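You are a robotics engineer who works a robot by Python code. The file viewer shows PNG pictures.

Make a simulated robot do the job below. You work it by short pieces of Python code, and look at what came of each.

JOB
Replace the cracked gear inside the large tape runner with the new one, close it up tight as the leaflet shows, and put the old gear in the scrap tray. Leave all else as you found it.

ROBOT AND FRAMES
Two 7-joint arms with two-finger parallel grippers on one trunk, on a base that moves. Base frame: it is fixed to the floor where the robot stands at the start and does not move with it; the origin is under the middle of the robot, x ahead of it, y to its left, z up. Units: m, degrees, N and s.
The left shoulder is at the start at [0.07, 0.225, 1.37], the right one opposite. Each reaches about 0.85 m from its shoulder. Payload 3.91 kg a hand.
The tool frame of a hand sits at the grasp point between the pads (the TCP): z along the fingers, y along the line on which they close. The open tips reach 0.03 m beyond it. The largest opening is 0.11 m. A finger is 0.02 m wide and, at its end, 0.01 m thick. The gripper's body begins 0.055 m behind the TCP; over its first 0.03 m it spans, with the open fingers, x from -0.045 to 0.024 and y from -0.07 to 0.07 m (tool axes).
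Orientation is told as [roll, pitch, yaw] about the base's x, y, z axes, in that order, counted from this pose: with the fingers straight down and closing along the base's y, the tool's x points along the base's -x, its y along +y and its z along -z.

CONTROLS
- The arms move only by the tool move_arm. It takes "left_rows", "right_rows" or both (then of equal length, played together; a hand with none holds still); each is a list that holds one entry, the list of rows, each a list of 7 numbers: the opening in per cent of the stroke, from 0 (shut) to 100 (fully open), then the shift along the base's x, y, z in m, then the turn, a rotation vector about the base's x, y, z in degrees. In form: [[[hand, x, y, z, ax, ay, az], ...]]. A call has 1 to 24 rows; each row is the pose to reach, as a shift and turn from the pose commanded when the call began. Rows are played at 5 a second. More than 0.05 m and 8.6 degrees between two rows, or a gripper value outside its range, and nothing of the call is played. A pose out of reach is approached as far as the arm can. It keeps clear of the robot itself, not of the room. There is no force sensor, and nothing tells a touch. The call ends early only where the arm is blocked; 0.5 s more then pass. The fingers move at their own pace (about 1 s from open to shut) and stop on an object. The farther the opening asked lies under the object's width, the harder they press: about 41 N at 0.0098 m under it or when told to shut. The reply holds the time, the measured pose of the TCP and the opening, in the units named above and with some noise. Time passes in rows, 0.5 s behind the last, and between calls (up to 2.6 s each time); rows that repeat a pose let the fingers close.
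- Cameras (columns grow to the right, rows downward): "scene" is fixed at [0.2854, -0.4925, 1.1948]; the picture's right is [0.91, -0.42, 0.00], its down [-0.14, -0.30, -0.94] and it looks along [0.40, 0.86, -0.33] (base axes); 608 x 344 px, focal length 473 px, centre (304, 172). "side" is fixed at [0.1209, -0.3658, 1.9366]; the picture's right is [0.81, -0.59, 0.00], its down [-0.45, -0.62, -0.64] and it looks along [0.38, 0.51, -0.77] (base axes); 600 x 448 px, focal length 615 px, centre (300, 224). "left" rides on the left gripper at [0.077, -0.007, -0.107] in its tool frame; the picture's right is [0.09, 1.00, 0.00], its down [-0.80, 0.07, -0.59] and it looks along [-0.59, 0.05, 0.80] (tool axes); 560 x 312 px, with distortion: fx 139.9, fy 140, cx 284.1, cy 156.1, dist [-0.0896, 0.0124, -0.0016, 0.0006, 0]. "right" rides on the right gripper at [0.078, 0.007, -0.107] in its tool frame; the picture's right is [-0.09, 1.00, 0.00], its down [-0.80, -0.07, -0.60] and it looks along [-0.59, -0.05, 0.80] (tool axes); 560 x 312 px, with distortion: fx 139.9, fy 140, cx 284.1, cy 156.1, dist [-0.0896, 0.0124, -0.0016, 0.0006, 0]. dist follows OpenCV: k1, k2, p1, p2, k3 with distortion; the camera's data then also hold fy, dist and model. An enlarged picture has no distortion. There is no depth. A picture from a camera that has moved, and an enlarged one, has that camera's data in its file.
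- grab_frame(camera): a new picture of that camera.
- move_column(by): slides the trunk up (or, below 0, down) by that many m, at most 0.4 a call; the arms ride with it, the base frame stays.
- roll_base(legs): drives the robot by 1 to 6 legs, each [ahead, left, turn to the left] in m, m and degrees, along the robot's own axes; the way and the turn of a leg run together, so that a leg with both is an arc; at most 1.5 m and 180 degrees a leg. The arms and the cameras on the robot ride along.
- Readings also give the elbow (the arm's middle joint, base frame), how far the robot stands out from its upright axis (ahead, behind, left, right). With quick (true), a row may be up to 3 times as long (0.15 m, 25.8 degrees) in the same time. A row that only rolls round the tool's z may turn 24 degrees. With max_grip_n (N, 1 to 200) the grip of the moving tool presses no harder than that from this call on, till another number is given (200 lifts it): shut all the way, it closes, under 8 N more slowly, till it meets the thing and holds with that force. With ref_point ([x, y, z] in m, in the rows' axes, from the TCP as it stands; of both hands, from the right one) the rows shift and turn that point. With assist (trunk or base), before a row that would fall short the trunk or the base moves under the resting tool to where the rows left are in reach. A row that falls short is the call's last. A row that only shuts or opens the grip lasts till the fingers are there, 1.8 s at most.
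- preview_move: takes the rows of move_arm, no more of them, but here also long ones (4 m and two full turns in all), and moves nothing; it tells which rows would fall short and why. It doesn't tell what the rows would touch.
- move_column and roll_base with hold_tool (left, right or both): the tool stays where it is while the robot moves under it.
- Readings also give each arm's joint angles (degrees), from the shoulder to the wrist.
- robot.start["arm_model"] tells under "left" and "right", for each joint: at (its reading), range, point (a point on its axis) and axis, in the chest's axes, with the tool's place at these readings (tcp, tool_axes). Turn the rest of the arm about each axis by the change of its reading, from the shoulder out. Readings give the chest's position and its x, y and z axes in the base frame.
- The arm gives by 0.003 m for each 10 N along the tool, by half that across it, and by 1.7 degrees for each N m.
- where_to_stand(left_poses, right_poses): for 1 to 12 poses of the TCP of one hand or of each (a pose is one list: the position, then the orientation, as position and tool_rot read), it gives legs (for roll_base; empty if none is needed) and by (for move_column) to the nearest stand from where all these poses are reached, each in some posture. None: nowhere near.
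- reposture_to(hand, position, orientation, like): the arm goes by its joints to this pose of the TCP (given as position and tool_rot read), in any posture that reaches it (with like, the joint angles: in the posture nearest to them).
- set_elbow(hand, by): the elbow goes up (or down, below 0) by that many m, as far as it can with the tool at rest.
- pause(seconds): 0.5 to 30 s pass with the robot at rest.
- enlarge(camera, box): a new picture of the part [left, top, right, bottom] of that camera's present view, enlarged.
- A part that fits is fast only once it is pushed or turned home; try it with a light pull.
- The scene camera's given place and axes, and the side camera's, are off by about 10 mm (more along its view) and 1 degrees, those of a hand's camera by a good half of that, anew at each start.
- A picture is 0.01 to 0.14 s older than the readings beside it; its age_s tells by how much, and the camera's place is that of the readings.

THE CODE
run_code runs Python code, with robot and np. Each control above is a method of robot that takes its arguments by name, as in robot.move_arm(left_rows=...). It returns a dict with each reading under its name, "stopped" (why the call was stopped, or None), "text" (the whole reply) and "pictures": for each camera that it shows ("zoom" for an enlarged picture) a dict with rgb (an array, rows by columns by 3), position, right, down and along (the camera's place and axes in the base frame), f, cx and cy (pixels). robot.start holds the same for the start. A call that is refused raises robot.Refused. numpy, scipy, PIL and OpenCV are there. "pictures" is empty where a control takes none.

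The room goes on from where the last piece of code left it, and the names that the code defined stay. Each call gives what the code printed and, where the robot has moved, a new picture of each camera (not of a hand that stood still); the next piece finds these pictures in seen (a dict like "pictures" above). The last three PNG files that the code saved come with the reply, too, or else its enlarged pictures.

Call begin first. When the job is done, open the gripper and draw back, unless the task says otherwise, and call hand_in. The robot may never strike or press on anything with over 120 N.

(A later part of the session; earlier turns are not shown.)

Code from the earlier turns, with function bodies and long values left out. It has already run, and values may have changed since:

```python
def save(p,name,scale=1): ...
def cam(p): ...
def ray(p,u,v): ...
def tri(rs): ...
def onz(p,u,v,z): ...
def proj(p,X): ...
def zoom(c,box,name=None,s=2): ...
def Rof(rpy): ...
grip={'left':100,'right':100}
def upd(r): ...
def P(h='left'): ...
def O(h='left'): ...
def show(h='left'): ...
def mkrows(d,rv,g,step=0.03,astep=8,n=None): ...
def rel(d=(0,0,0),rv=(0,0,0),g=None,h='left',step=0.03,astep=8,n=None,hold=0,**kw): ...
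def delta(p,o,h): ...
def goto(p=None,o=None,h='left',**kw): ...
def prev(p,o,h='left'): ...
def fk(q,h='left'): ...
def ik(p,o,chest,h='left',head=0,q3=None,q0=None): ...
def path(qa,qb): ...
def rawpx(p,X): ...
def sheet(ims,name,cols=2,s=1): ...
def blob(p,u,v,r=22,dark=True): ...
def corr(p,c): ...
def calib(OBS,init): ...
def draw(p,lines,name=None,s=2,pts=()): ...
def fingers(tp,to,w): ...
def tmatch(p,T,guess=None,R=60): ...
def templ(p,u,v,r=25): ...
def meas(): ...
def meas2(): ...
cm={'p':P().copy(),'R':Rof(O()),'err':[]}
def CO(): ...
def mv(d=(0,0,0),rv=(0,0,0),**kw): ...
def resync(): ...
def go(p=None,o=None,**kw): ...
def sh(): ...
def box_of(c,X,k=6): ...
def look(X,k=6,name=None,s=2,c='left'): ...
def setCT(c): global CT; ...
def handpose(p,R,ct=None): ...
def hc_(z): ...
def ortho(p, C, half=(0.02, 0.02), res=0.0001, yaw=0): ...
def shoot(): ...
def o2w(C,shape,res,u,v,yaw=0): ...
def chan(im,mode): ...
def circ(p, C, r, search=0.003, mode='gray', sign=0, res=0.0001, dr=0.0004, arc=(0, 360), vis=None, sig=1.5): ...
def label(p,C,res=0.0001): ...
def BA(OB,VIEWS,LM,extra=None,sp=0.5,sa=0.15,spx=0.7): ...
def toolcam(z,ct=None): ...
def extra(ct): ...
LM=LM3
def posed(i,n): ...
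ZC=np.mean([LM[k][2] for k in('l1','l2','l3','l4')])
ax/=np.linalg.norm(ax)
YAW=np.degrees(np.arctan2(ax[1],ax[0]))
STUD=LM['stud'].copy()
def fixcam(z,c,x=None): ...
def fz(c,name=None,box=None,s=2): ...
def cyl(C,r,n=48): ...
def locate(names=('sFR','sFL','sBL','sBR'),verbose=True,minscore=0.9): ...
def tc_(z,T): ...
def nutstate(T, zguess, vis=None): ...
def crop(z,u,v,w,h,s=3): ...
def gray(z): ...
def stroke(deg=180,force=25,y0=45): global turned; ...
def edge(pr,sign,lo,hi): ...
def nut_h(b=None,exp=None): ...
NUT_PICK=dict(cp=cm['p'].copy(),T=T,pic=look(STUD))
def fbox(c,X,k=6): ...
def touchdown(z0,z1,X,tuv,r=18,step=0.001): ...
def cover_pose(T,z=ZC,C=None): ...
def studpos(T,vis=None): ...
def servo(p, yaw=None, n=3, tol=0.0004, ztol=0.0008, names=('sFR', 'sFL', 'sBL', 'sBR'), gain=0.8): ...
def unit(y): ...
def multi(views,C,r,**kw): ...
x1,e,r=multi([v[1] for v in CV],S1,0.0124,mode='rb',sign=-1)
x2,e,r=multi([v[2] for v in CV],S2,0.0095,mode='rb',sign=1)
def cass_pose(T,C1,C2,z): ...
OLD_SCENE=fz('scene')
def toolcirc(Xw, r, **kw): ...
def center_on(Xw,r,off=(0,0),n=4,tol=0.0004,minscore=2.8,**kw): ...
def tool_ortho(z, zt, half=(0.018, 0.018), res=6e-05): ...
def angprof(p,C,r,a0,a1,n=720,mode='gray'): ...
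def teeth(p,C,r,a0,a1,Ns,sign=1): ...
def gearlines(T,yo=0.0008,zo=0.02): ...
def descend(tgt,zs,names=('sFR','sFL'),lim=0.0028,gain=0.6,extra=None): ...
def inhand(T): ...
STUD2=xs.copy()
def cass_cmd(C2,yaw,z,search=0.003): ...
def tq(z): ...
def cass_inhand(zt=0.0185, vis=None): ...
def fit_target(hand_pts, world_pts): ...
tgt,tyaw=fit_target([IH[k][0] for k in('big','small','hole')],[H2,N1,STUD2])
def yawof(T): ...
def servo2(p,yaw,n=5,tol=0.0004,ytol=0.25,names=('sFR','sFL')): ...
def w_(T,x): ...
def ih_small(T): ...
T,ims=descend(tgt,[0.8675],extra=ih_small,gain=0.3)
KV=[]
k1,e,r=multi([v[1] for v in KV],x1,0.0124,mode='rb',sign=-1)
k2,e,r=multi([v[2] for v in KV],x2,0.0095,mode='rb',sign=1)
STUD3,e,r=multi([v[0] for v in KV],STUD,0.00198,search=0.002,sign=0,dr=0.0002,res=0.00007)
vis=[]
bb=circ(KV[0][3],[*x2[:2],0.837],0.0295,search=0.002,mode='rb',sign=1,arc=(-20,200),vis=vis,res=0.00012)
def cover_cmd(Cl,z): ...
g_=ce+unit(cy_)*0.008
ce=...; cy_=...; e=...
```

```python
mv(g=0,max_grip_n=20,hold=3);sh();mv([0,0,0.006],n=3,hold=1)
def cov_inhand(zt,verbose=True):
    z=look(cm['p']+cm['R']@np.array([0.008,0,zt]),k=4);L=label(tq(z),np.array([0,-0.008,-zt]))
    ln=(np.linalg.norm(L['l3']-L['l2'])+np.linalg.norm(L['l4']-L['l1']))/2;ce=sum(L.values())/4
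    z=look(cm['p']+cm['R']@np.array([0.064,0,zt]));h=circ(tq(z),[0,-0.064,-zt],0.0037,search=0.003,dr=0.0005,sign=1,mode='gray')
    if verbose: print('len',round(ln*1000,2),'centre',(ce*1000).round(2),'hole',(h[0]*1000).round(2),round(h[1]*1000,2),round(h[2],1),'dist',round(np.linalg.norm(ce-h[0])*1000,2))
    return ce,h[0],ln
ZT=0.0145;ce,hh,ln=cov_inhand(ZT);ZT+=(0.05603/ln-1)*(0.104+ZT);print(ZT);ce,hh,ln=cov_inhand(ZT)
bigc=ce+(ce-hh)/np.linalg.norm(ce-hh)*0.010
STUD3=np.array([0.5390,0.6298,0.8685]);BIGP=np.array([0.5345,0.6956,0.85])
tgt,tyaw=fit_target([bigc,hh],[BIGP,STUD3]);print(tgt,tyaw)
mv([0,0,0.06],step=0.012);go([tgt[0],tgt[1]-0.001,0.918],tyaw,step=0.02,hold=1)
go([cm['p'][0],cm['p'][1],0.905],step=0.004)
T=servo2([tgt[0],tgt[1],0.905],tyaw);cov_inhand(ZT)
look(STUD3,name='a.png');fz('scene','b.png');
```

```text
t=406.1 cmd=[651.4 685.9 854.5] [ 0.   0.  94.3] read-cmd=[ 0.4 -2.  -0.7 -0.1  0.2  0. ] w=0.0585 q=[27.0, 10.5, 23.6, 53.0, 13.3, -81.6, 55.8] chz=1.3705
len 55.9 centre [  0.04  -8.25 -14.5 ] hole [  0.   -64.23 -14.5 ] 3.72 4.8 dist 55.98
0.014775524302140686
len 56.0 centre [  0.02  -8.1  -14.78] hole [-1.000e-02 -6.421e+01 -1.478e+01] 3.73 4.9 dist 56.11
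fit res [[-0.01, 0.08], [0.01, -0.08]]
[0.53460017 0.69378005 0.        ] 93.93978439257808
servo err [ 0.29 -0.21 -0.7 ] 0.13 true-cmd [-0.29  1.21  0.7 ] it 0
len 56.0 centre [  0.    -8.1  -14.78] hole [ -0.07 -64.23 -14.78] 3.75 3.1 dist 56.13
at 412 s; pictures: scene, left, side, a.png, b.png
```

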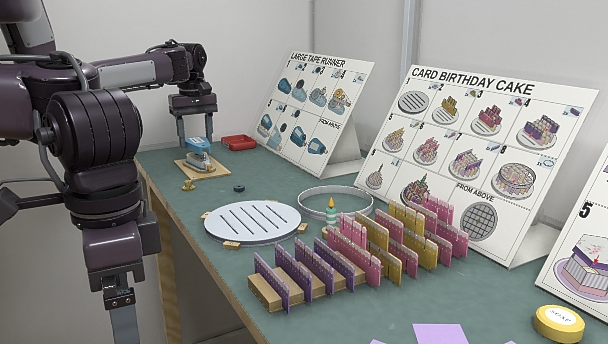

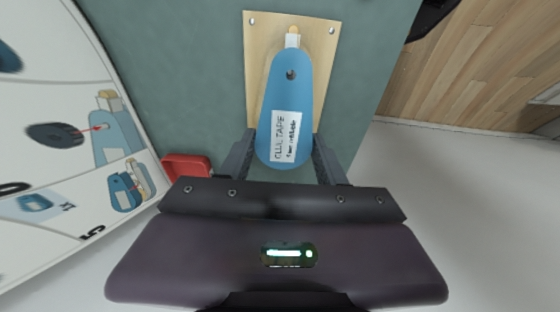

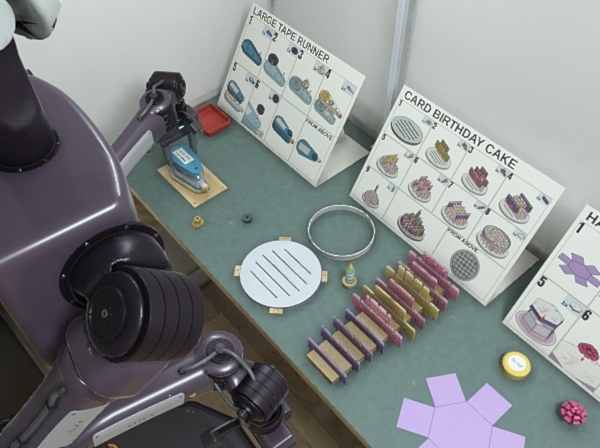

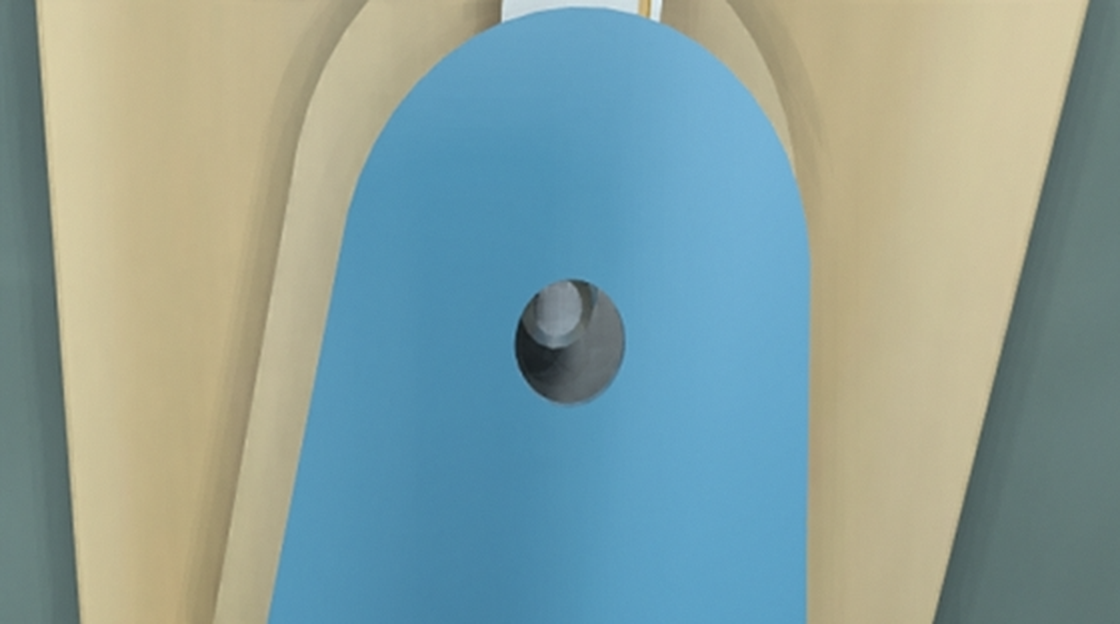

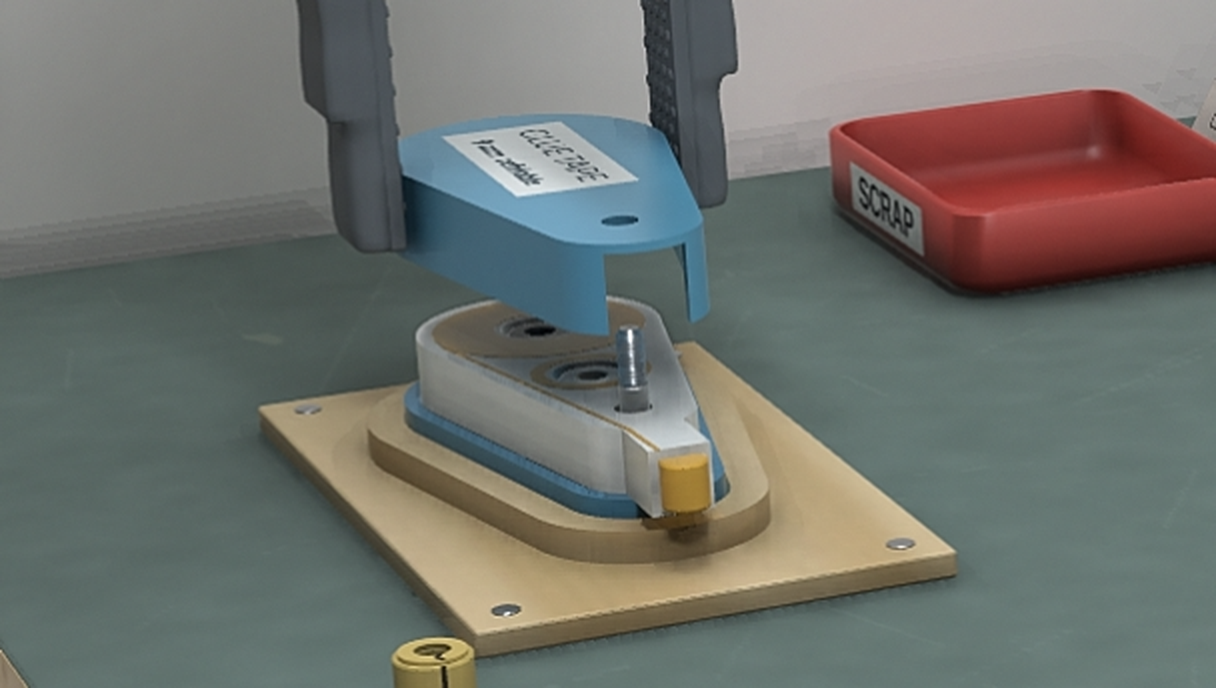

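```python
def ih_cov(T):
    ce,hh,ln=cov_inhand(ZT,False);return (ce[:2]*1000).round(2),round(ln*1000,2),round(yawof(T)-tyaw,2)
T,ims=descend(tgt,[0.897,0.890,0.8875],extra=ih_cov)
T=servo2([tgt[0],tgt[1],0.888],tyaw,tol=0.0005)
T,ims=descend(tgt,[0.8845,0.8825,0.880,0.876,0.8725,0.870],extra=ih_cov,gain=0.5)
sheet([crop(i,290,180,110,85,2.4) for i in ims[-6:]],'a.png',cols=3);look(STUD3+ax*0.02,k=4,name='b.png');
```

```text
cmd z 0.8970 true z 0.8983 xy err [0.34 0.6 ] read-cmd [-0.8  0.2 -0.5 -0.1  0.2 -0.1] (array([ 0.01, -8.1 ]), np.float64(56.0), np.float64(-0.1))
cmd z 0.8900 true z 0.8914 xy err [ 0.23 -0.38] read-cmd [-0.2 -0.3  0.5 -0.1  0.2 -0.1] (array([ 0. , -8.1]), np.float64(56.0), np.float64(-0.16))
cmd z 0.8875 true z 0.8892 xy err [-0.58  0.14] read-cmd [-0.2 -1.4  1.5 -0.1  0.2 -0.1] (array([ 0. , -8.1]), np.float64(56.0), np.float64(-0.15))
servo err [ 0.14  0.04 -0.05] 0.16 true-cmd [-0.43  1.34  1.55] it 1
cmd z 0.8845 true z 0.8861 xy err [0.63 0.52] read-cmd [-0.9  0.1  1.  -0.1  0.1 -0.3] (array([ 0.01, -8.1 ]), np.float64(56.0), np.float64(-0.11))
cmd z 0.8825 true z 0.8829 xy err [ 0.51 -0.36] read-cmd [-0.2 -0.5 -1.1 -0.1  0.2 -0.3] (array([-0.01, -8.05]), np.float64(55.7), np.float64(-0.12))
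cmd z 0.8800 true z 0.8810 xy err [ 0.2  -0.36] read-cmd [ 0.7 -1.3 -0.7 -0.1  0.2 -0.3] (array([-0.01, -8.05]), np.float64(55.7), np.float64(-0.16))
cmd z 0.8760 true z 0.8772 xy err [ 0.07 -0.01] read-cmd [-0.2 -1.  -0.3 -0.1  0.2 -0.3] (array([-0.01, -8.05]), np.float64(55.7), np.float64(-0.14))
cmd z 0.8725 true z 0.8740 xy err [-0.28 -0.88] read-cmd [-0.1 -0.8  1.1 -0.1  0.2 -0.3] (array([-0.01, -8.05]), np.float64(55.7), np.float64(-0.11))
cmd z 0.8700 true z 0.8712 xy err [ 0.23 -0.22] read-cmd [-0.5 -1.4  0.4  0.1  0.2 -0.2] (array([-0.  , -8.07]), np.float64(55.74), np.float64(-0.17))
at 423 s; pictures: scene, left, side, a.png, b.png
```

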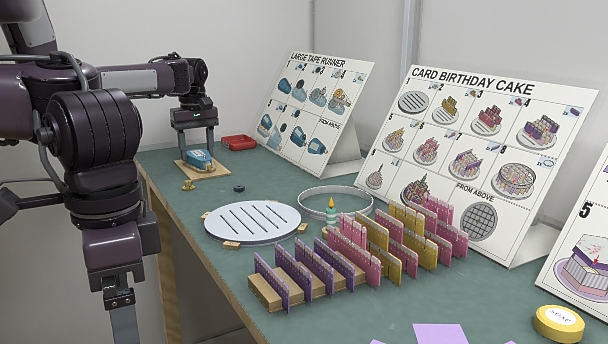

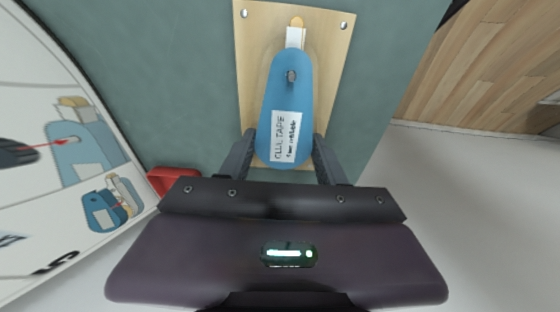

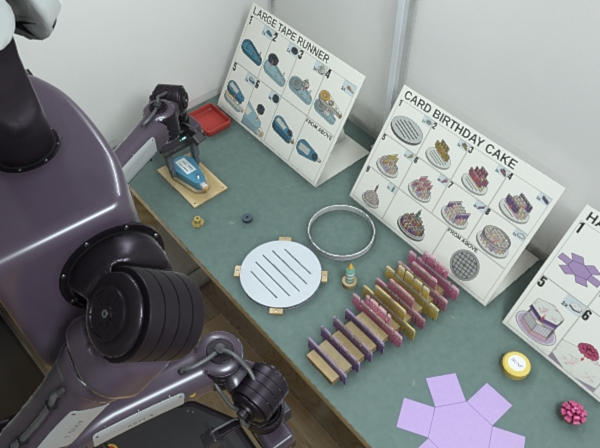

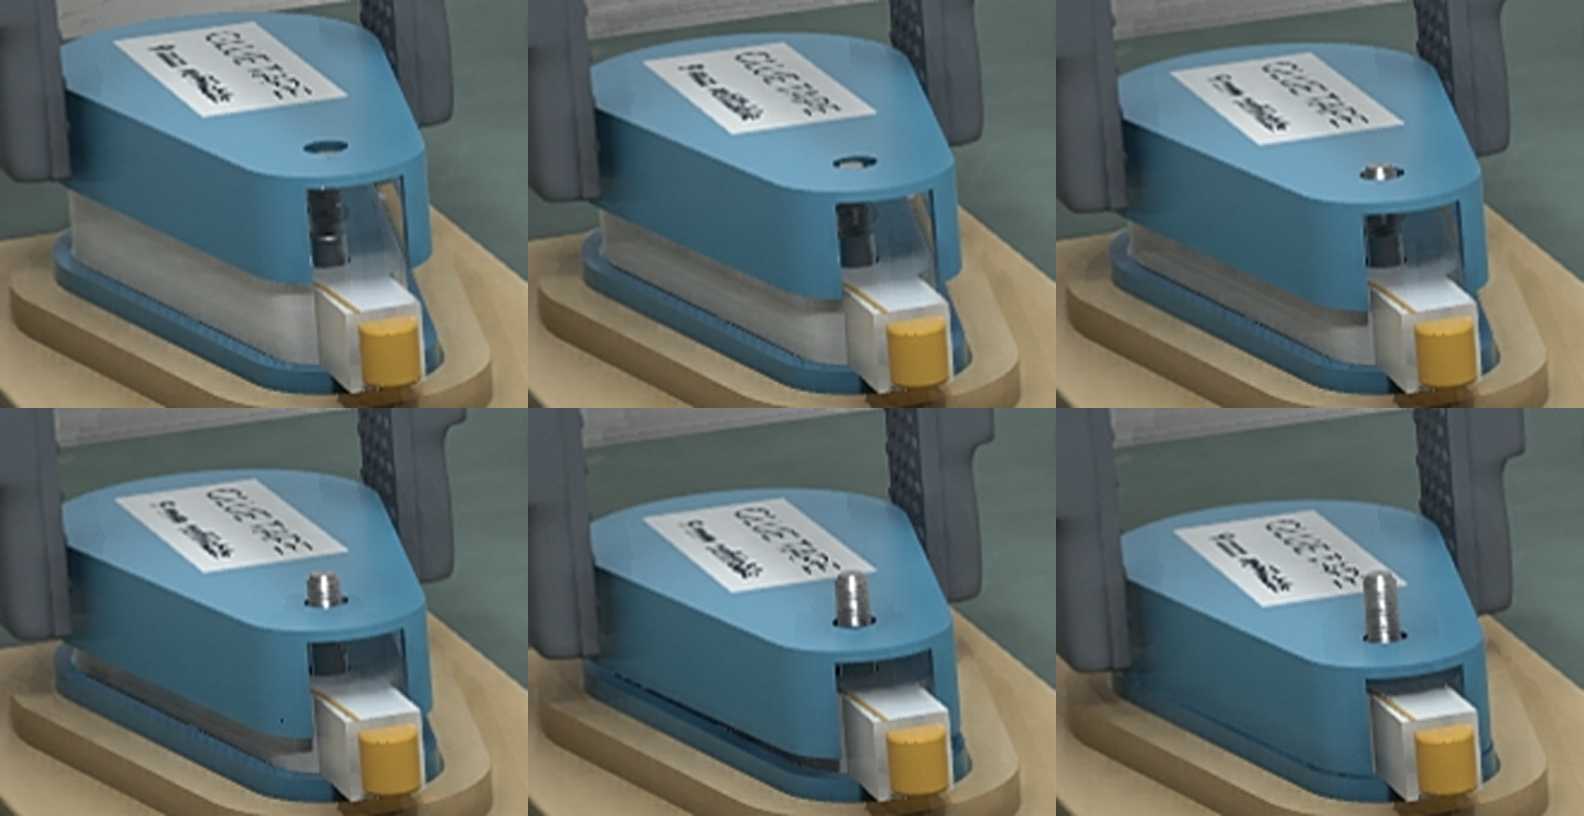

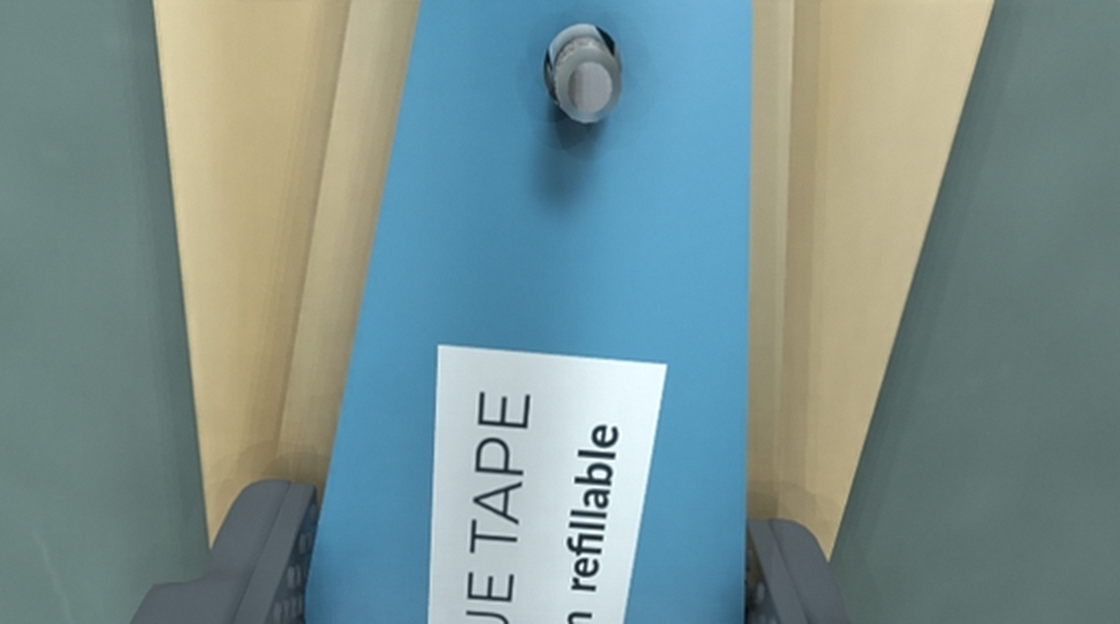

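```python
T,ims=descend(tgt,[0.8685,0.867],extra=ih_cov,gain=0.2)
mv([0,0,0.003]);mv(g=68,hold=1);mv([0,0,0.045],step=0.008)
def cover_check():
    V=[]
    for dy,z,o in ((0.07,0.915,YAW),(0.01,0.915,YAW),(0.035,0.915,YAW+80)):
        p=STUD+ax*dy;go([p[0],p[1],z],o,g=90,hold=1);T=locate()
        V.append([tc_(look(STUD),T),tc_(look(np.array([*(STUD+ax*0.056)[:2],ZC]),k=4),T)])
    Ls=[label(v[1],np.array([*(STUD+ax*0.056)[:2],ZC])) for v in V];out={}
    for k in Ls[0]:
        out[k],e=tri([(v[1]['position'],(L[k]-v[1]['position'])/np.linalg.norm(L[k]-v[1]['position'])) for v,L in zip(V,Ls)]);print(k,(out[k]*1000).round(2),'was',(LM[k]*1000).round(2),np.round(np.array(e)*1000,2))
    s,e,r=multi([v[0] for v in V],STUD,0.00198,search=0.002,sign=0,dr=0.0002,res=0.00007);print('stud',(s*1000).round(2),e,r)
    return s,out,V
STUD4,LB,V_=cover_check();fz('scene','b.png');save(V_[2][1],'a.png',2)
```

```text
cmd z 0.8685 true z 0.8712 xy err [0.39 0.36] read-cmd [ 0.6  0.2  1.8 -0.   0.2 -0.3] (array([-0.01, -8.07]), np.float64(55.75), np.float64(-0.17))
cmd z 0.8670 true z 0.8709 xy err [0.67 0.29] read-cmd [ 0.7  0.2  3.1 -0.   0.1 -0.3] (array([-0.  , -8.07]), np.float64(55.95), np.float64(-0.14))
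blocked?
true-cmd [ 0.01 -0.64  0.43  0.22 -0.07  0.05] {'sFR': np.float64(2.36), 'sFL': np.float64(2.22), 'sBL': np.float64(2.09), 'sBR': np.float64(2.38)} res 2.5
true-cmd [ 1.06  1.09 -0.06  0.36 -0.05  0.12] {'sFR': np.float64(2.35), 'sFL': np.float64(2.23), 'sBL': np.float64(1.91), 'sBR': np.float64(2.15)} res 0.7
true-cmd [-1.23  1.04  1.    0.01  0.03 -0.15] {'sFR': np.float64(2.26), 'sFL': np.float64(0.87), 'sBL': np.float64(2.01), 'sBR': np.float64(2.52)} res 1.1
l3 [520.69 713.04 856.63] was [520.71 712.84 856.55] [0.02 0.12 0.11]
l4 [546.58 714.85 856.7 ] was [546.62 714.45 856.64] [0.05 0.08 0.08]
l1 [550.69 659.08 856.66] was [550.25 658.61 856.65] [0.06 0.09 0.04]
l2 [524.66 657.31 856.31] was [524.37 656.92 856.59] [0.08 0.17 0.22]
stud [539.64 629.79 869.57] [1.42 0.55 1.03] [2.18 2.08 1.98]
at 432 s; pictures: scene, left, side, b.png, a.png
```

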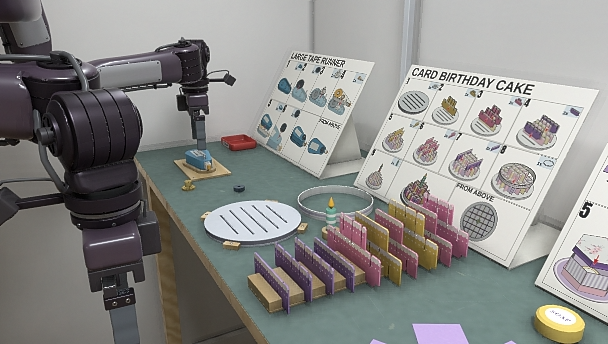

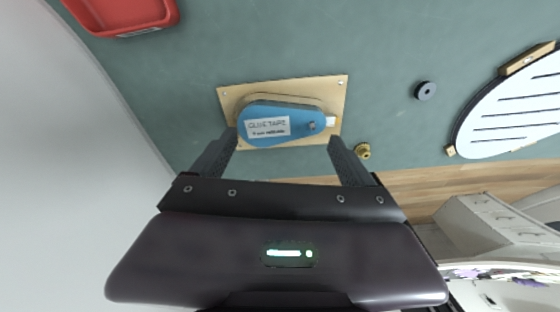

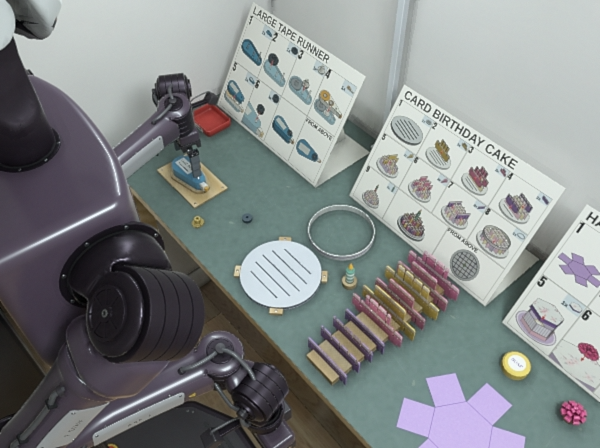

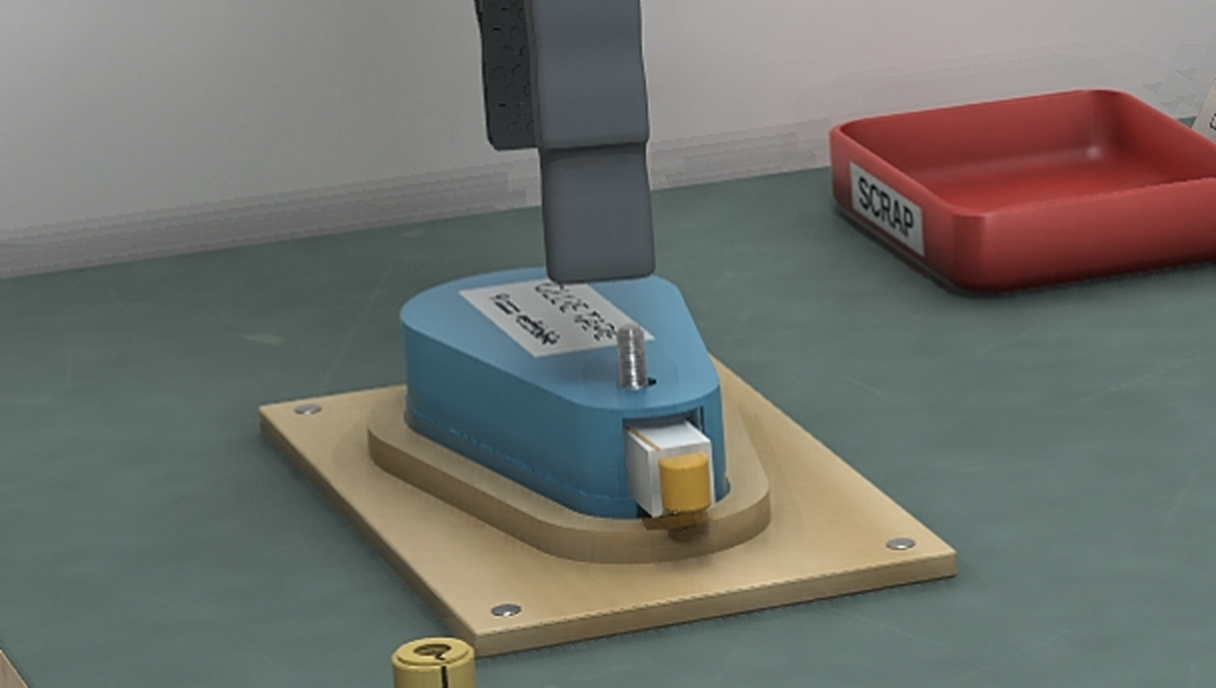

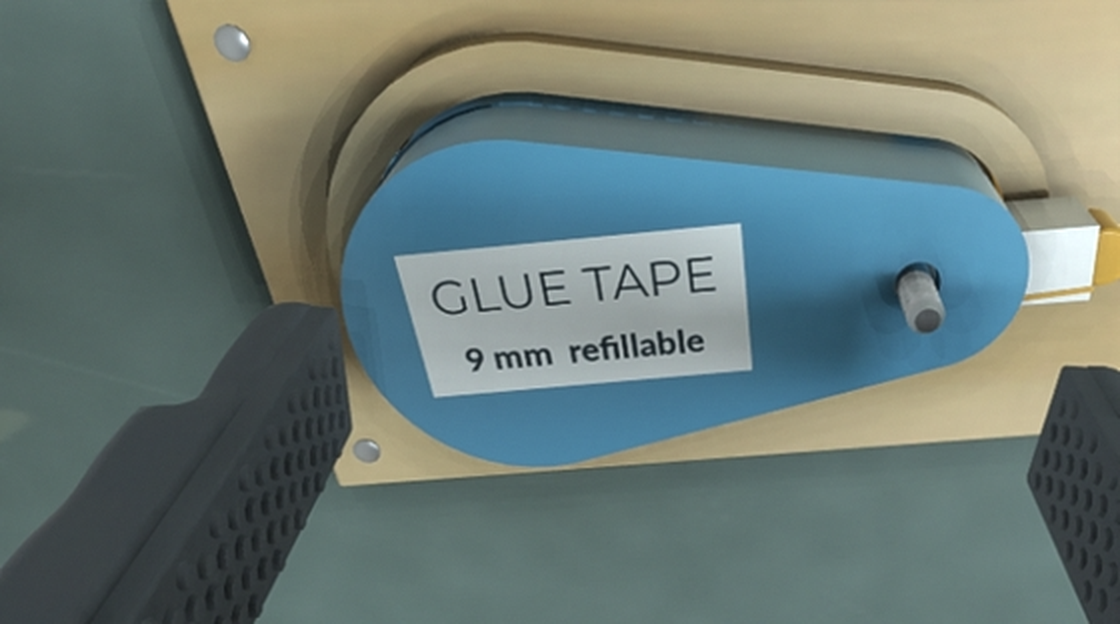

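```python
vis=[]
for v in V_: print(circ(v[0],STUD,0.00198,search=0.0012,sign=0,dr=0.0002,res=0.00007,vis=vis))
Ts=templ(OLD_SCENE,314,166,8)
for n,b in (('old',OLD_SCENE),('now',fz('scene'))): print(n,tmatch({'rgb':b['rgb'][150:185,295:335]},Ts))
go([0.575,0.47,0.915],95,g=36);go([0.575,0.47,0.872],step=0.01,hold=1)
d,r_,s,z=toolcirc(np.array([0.575,0.469,0.8308]),0.00342,sign=1,search=0.009,dr=0.0002,vis=vis);print(d,r_,s)
sheet(vis+[z],'a.png',cols=3)
```

```text
(array([0.53881973, 0.63041075, 0.86849353]), np.float64(0.0019291073485536458), np.float64(2.3958258736062676))
(array([0.53903501, 0.63045924, 0.86849353]), np.float64(0.0020822965760145104), np.float64(1.6319699938493804))
(array([0.53877906, 0.63052064, 0.86849353]), np.float64(0.001969885896316738), np.float64(2.495708872690785))
old (np.float32(18.991402), np.float32(16.002048), 0.9999973177909851)
now (np.float32(20.76691), 27.0, 0.6157416701316833)
[-0.00059071  0.00030203 -0.0412    ] 0.0033485978340511845 2.9892897530921427
at 437 s; pictures: scene, left, side, a.png
```

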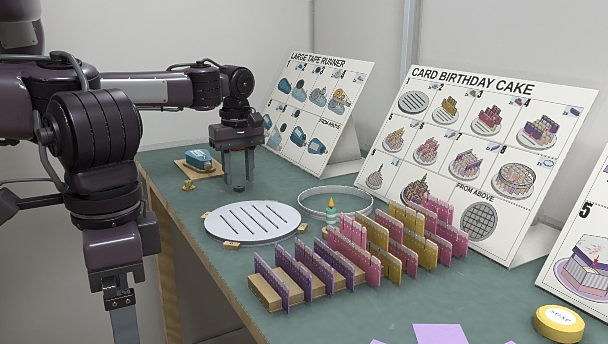

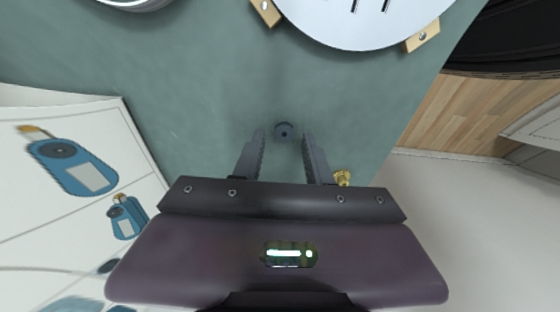

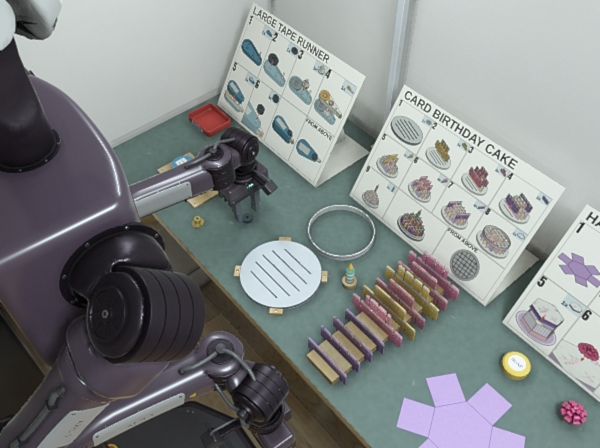

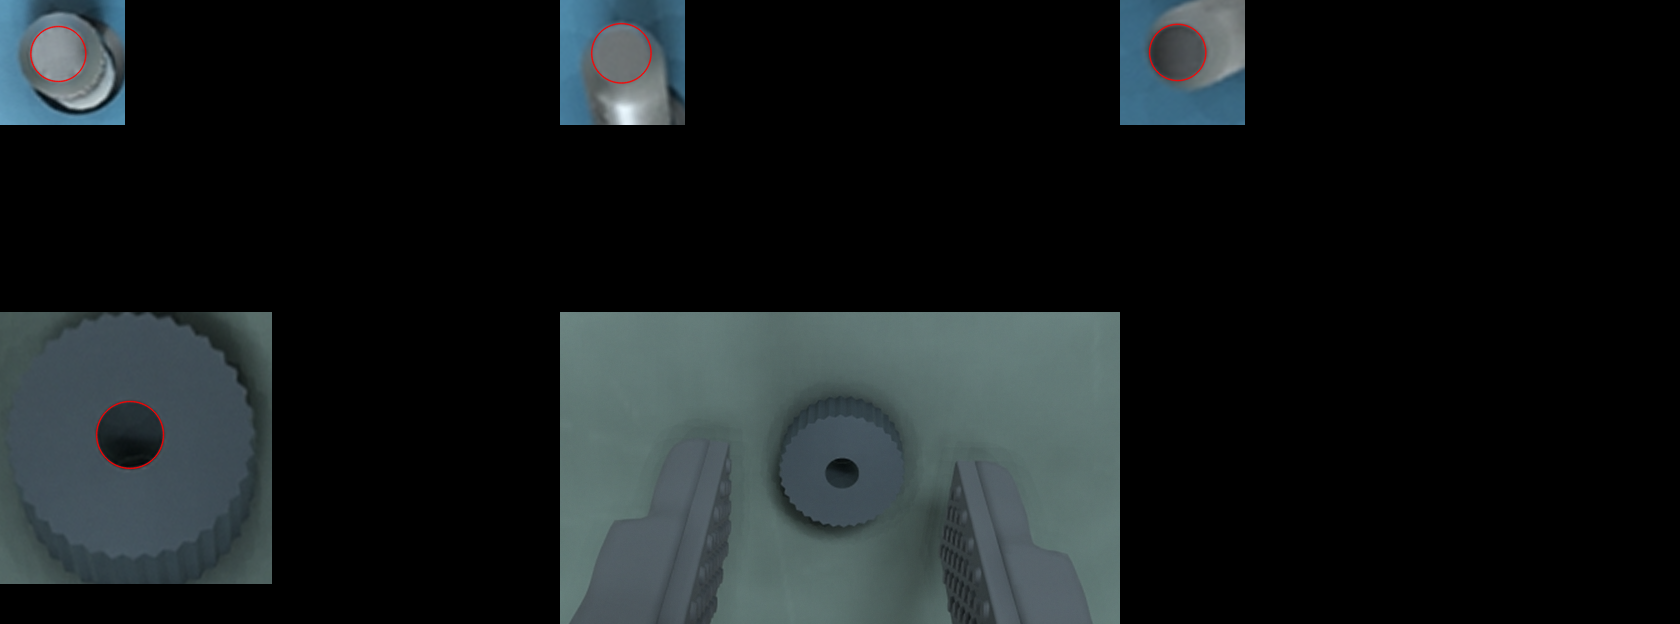

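```python
STUD4=np.array([0.5389,0.6305,0.8685])
mv([0,0,0.045],step=0.015);go([0.535,0.693,0.917],94.0,g=68);go([0.535,0.6925,0.871],step=0.008,hold=1)
ce=sum(LB.values())/4;gp=ce+unit(94.15)*0.008
T=servo2([gp[0],gp[1],0.8715],94.0)
def rel_state():
    T=locate(('sFR','sFL'),verbose=False);vis=[]
    s=circ(tc_(look(STUD4),T),STUD4,0.00198,search=0.0012,sign=0,dr=0.0002,res=0.00007,vis=vis)
    z=T[0][2]-ZT if grip['left']==0 else ZC
    h,y,ln,_=cover_pose(T,z);big=h+unit(y)*0.066
    print('stud',(s[0][:2]*1000).round(2),round(s[2],1),'hole-stud',((h-s[0])[:2]*1000).round(2),'big',(big[:2]*1000).round(2),'yaw',round(y,2),'len',round(ln*1000,2),'tcp',(T[0]*1000).round(2))
    return s[0],h,big,y,T,vis[0]
s,h,big,y,T,v=rel_state();look(STUD4,name='a.png');
```

```text
servo err [ 0.31 -0.   -0.56] -0.25 true-cmd [0.49 1.54 1.17] it 3
stud [539.05 630.26] 2.4 hole-stud [ 0.68 -0.19] big [534.99 695.89] yaw 94.11 len 56.1 tcp [534.75 694.04 872.06]
at 443 s; pictures: scene, left, side, a.png
```

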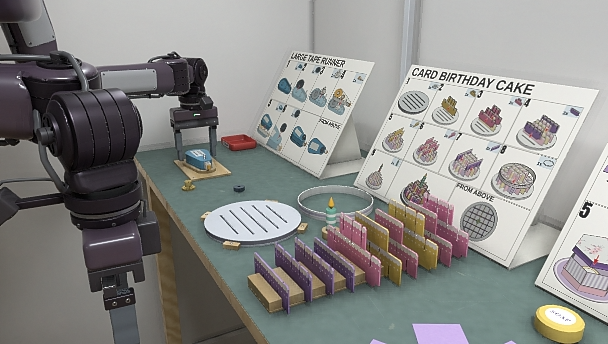

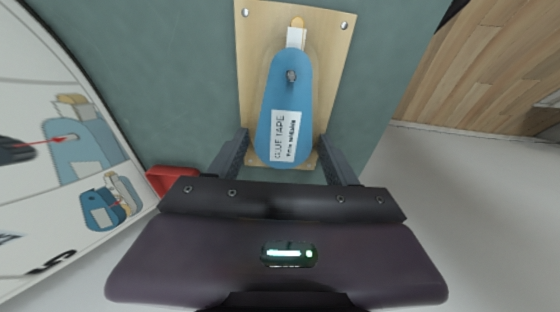

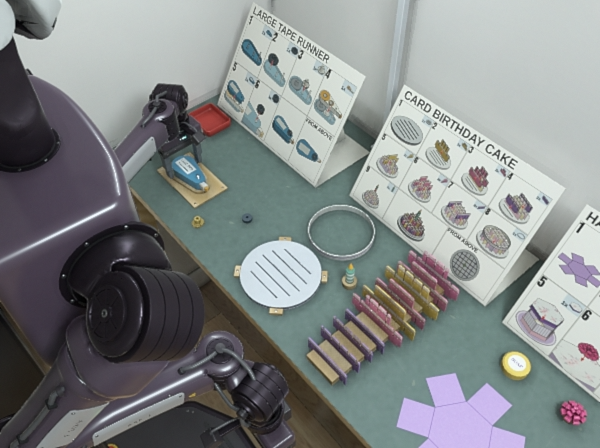

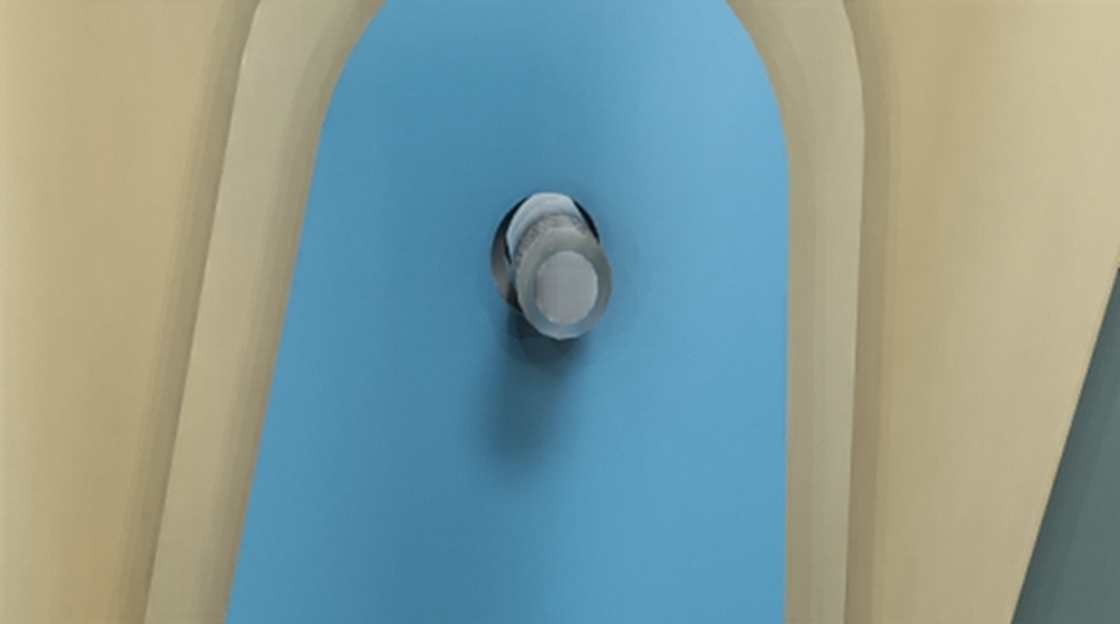

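```python
mv(g=0,max_grip_n=15,hold=3);T=locate(('sFR','sFL'));ZT=T[0][2]-ZC;print(ZT)
mv([0,0,0.0012],hold=1)
BIGP=np.array([0.5347,0.6960])
for i in range(6):
    s,h,big,y,T,v=rel_state()
    ty=np.degrees(np.arctan2(BIGP[1]-s[1],BIGP[0]-s[0]));e=(s-h)[:2];eb=BIGP-big[:2];eb[1]=e[1]
    if np.linalg.norm(e)<0.00035 and abs(eb[0])<0.0004: break
    mv([eb[0]*0.7,eb[1]*0.7,0],[0,0,np.clip((ty-y)*0.8,-0.6,0.6)],hold=1)
mv([0,0,-0.0025],n=2,hold=1);s,h,big,y,T,v=rel_state();sh()
```

```text
true-cmd [ 0.52  2.26  0.92  0.   -0.02 -0.3 ] {'sFR': np.float64(2.5), 'sFL': np.float64(2.35)} res 0.3
0.015197270515889816
stud [539.62 630.32] 2.6 hole-stud [ 0.05 -0.4 ] big [534.81 695.74] yaw 94.22 len 55.87 tcp [534.9  694.41 872.33]
stud [539.68 630.39] 2.6 hole-stud [ 0.39 -0.28] big [535.22 695.93] yaw 94.21 len 55.87 tcp [535.31 694.6  872.77]
stud [539.66 630.38] 2.6 hole-stud [0.17 0.33] big [534.43 696.49] yaw 94.69 len 55.73 tcp [534.49 695.23 872.76]
stud [539.52 630.3 ] 2.7 hole-stud [-0.29 -0.64] big [534.36 695.48] yaw 94.23 len 55.72 tcp [534.4  694.22 872.58]
stud [539.54 630.35] 2.6 hole-stud [-0.09 -0.31] big [534.58 695.86] yaw 94.23 len 55.82 tcp [534.67 694.55 872.67]
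stud [539.53 630.3 ] 2.3 hole-stud [ 0.48 -0.37] big [535.16 695.75] yaw 94.22 len 55.86 tcp [535.25 694.42 871.72]
t=449.1 cmd=[534.3 693.2 869.6] [ 0.   0.  93.9] read-cmd=[-0.9 -1.7  1.   0.1  0.  -0.2] w=0.0585 q=[5.8, 4.0, 31.2, 84.1, 14.9, -91.0, 47.8] chz=1.3705
at 449 s; pictures: scene, left, side, 1945_zoom.png, 1947_zoom.png, 1949_zoom.png
```

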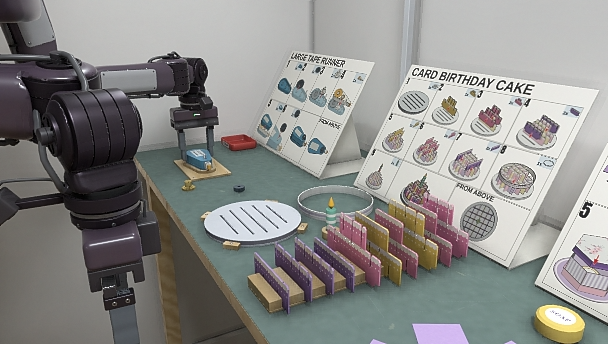

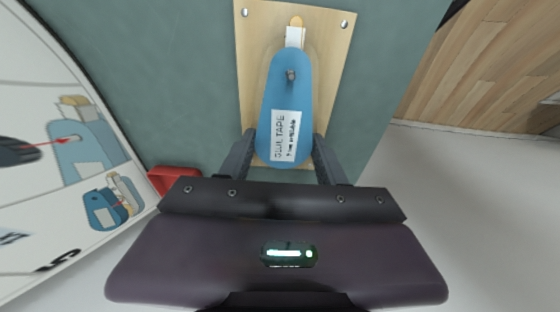

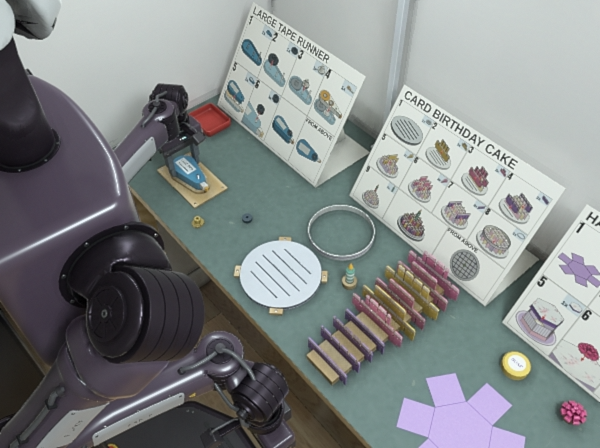

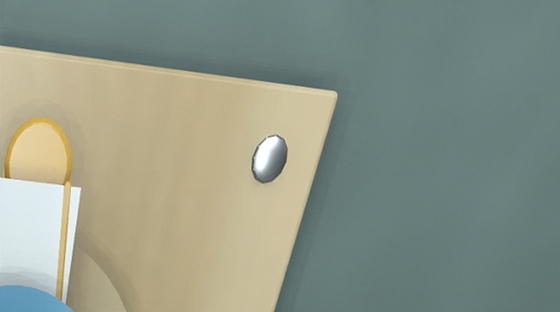

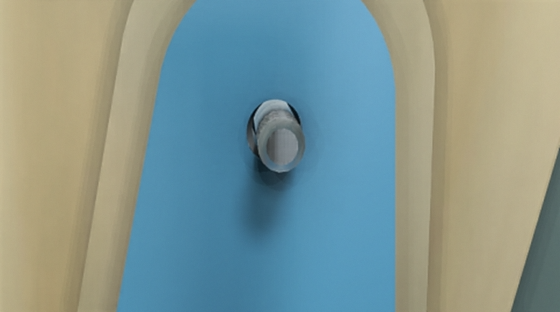

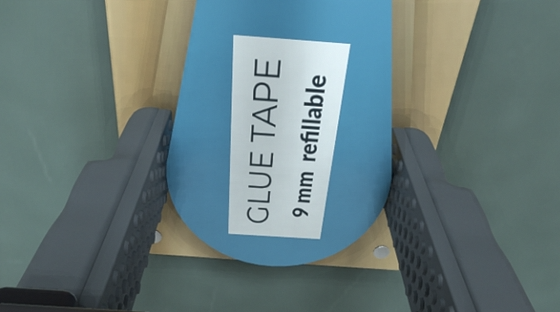

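```python
for i in range(7):
    e=(s-h)[:2]
    if np.linalg.norm(e)<0.00035: break
    mv([e[0]*0.4,e[1]*0.4,0.002]);mv([0,0,-0.002],n=2,hold=1);s,h,big,y,T,v=rel_state()
mv([0,0,-0.0015],hold=1);mv([0,0,0.002]);mv(g=68,hold=1);s,h,big,y,T,v=rel_state()
mv([0,0,0.045],step=0.008);s,h,big,y,T,v=rel_state();STUD4=s.copy()
fz('scene','b.png');look(STUD4+ax*0.03,k=4,name='a.png');
```

```text
stud [539.89 630.18] 2.5 hole-stud [ 0.15 -0.13] big [535.2  695.87] yaw 94.21 len 55.84 tcp [535.29 694.54 871.68]
stud [539.78 630.18] 2.2 hole-stud [ 0.14 -0.16] big [535.06 695.84] yaw 94.23 len 55.81 tcp [534.95 694.6  870.4 ]
stud [539.72 630.16] 2.4 hole-stud [ 0.21 -0.24] big [535.06 695.74] yaw 94.24 len 55.75 tcp [534.54 694.33 914.45]
at 454 s; pictures: scene, left, side, b.png, a.png
```

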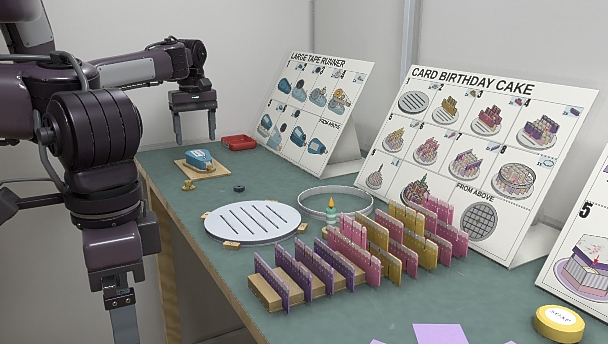

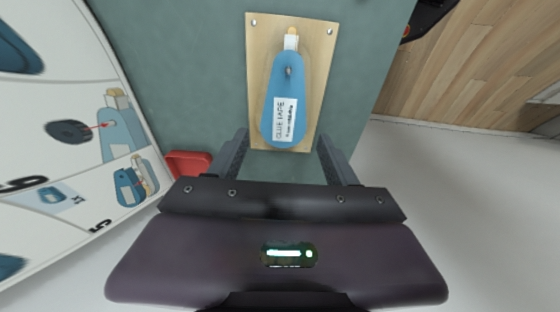

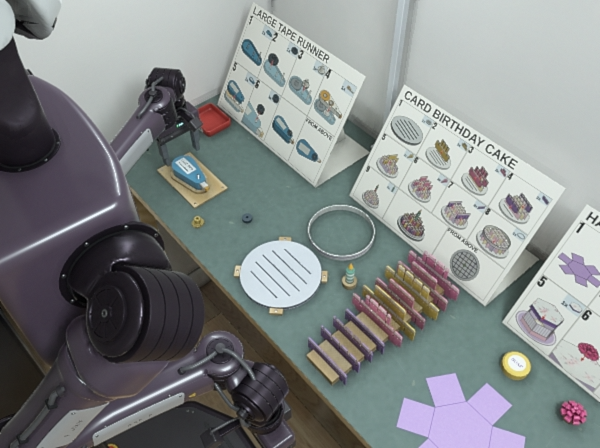

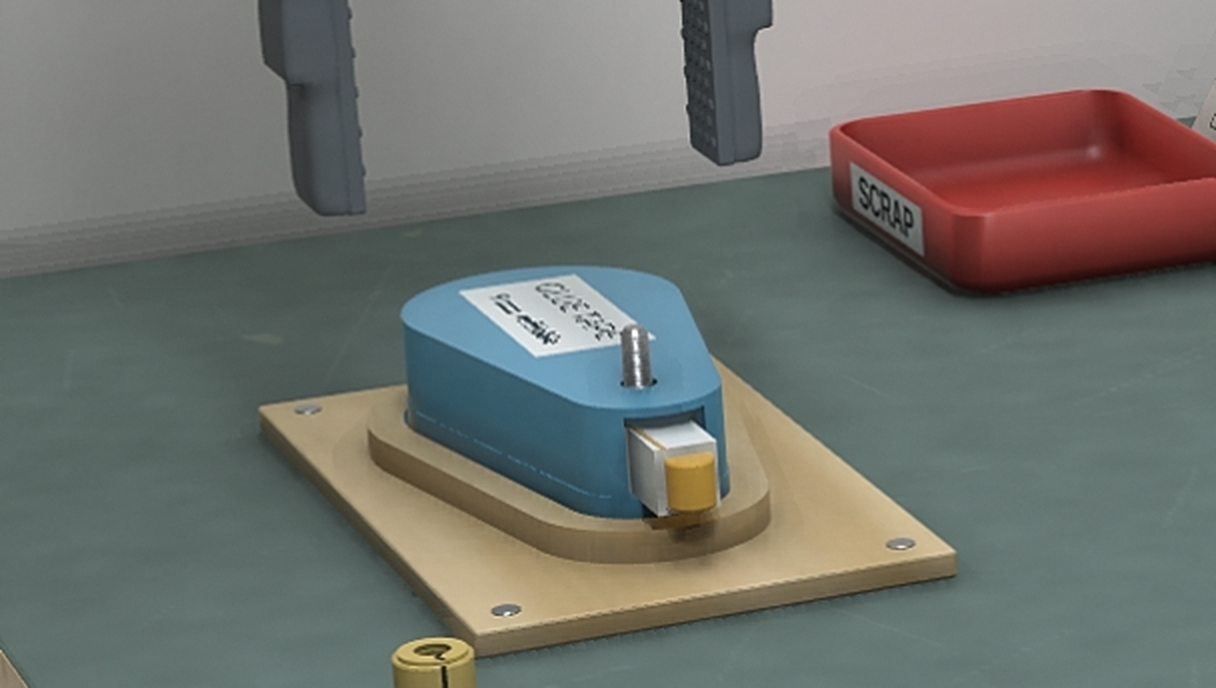

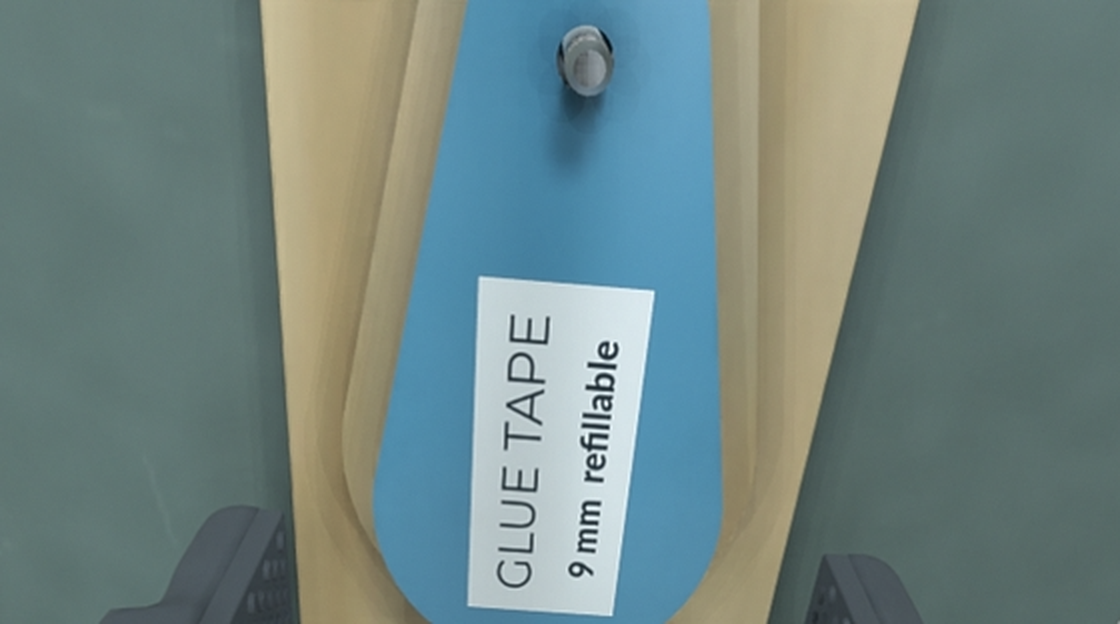

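```python
STUD4=np.array([0.5398,0.6302,0.8685])
go([0.5745,0.47,0.915],95,g=36);go([0.5745,0.47,0.872],step=0.01,hold=1)
d,r_,s,z=toolcirc(np.array([0.5745,0.470,0.8308]),0.00342,sign=1,search=0.008,dr=0.0002);print(d,r_,s);assert s>2.4
X_=cm['p']+d;go([X_[0],X_[1],0.8525],step=0.005,hold=1)
a=center_on([X_[0],X_[1],0.8308],0.00342,sign=1,search=0.005,dr=0.0002,minscore=2.2,n=5);sh()
b0=fz('scene',box=fbox('scene',cm['p']-[0,0,0.025]))
mv(g=0,max_grip_n=18,hold=3);sh();mv([0,0,0.005],n=3,hold=1)
def nut_inhand(zt=0.0218,vis=None,z=None):
    z=z or look(cm['p']-[0,0,zt]);return circ(tq(z),[0,0,-zt],0.00342,sign=1,search=0.003,dr=0.0002,vis=vis)
print('now',nut_inhand(),'at removal',nut_inhand(z=NUT_PICK['pic']),NUT_PICK['T'][0])
sheet([look(cm['p']-[0,0,0.022]),b0,fz('scene',box=fbox('scene',cm['p']-[0,0,0.03]))],'a.png')
```

```text
[ 0.00234783  0.00187355 -0.0412    ] 0.0033759875909684625 3.1371228018369144
centre err [ 0.25 -0.28  0.  ] r 3.33 score 2.95 it 4
t=462.6 cmd=[575.3 469.4 852.5] [ 0.  0. 95.] read-cmd=[-1.5 -0.9  0.  -0.1 -0.   0.2] w=0.0391 q=[1.3, -0.6, -1.6, 87.7, 19.8, -88.8, 77.2] chz=1.3697
t=464.6 cmd=[575.3 469.4 852.5] [ 0.  0. 95.] read-cmd=[-1.2 -1.2 -0.5  0.2 -0.1  0.1] w=0.0239 q=[1.4, -0.2, -2.1, 87.5, 20.1, -88.7, 77.5] chz=1.3697
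now (array([ 1.91438539e-05,  5.04557325e-05, -2.18000000e-02]), np.float64(0.003338563649622893), np.float64(2.7388860680297236)) at removal (array([ 7.41489115e-05,  1.91072362e-04, -2.18000000e-02]), np.float64(0.0033567632407805505), np.float64(2.0613733875538025)) [0.5387068  0.62944954 0.89275021]
at 466 s; pictures: scene, left, side, a.png
```

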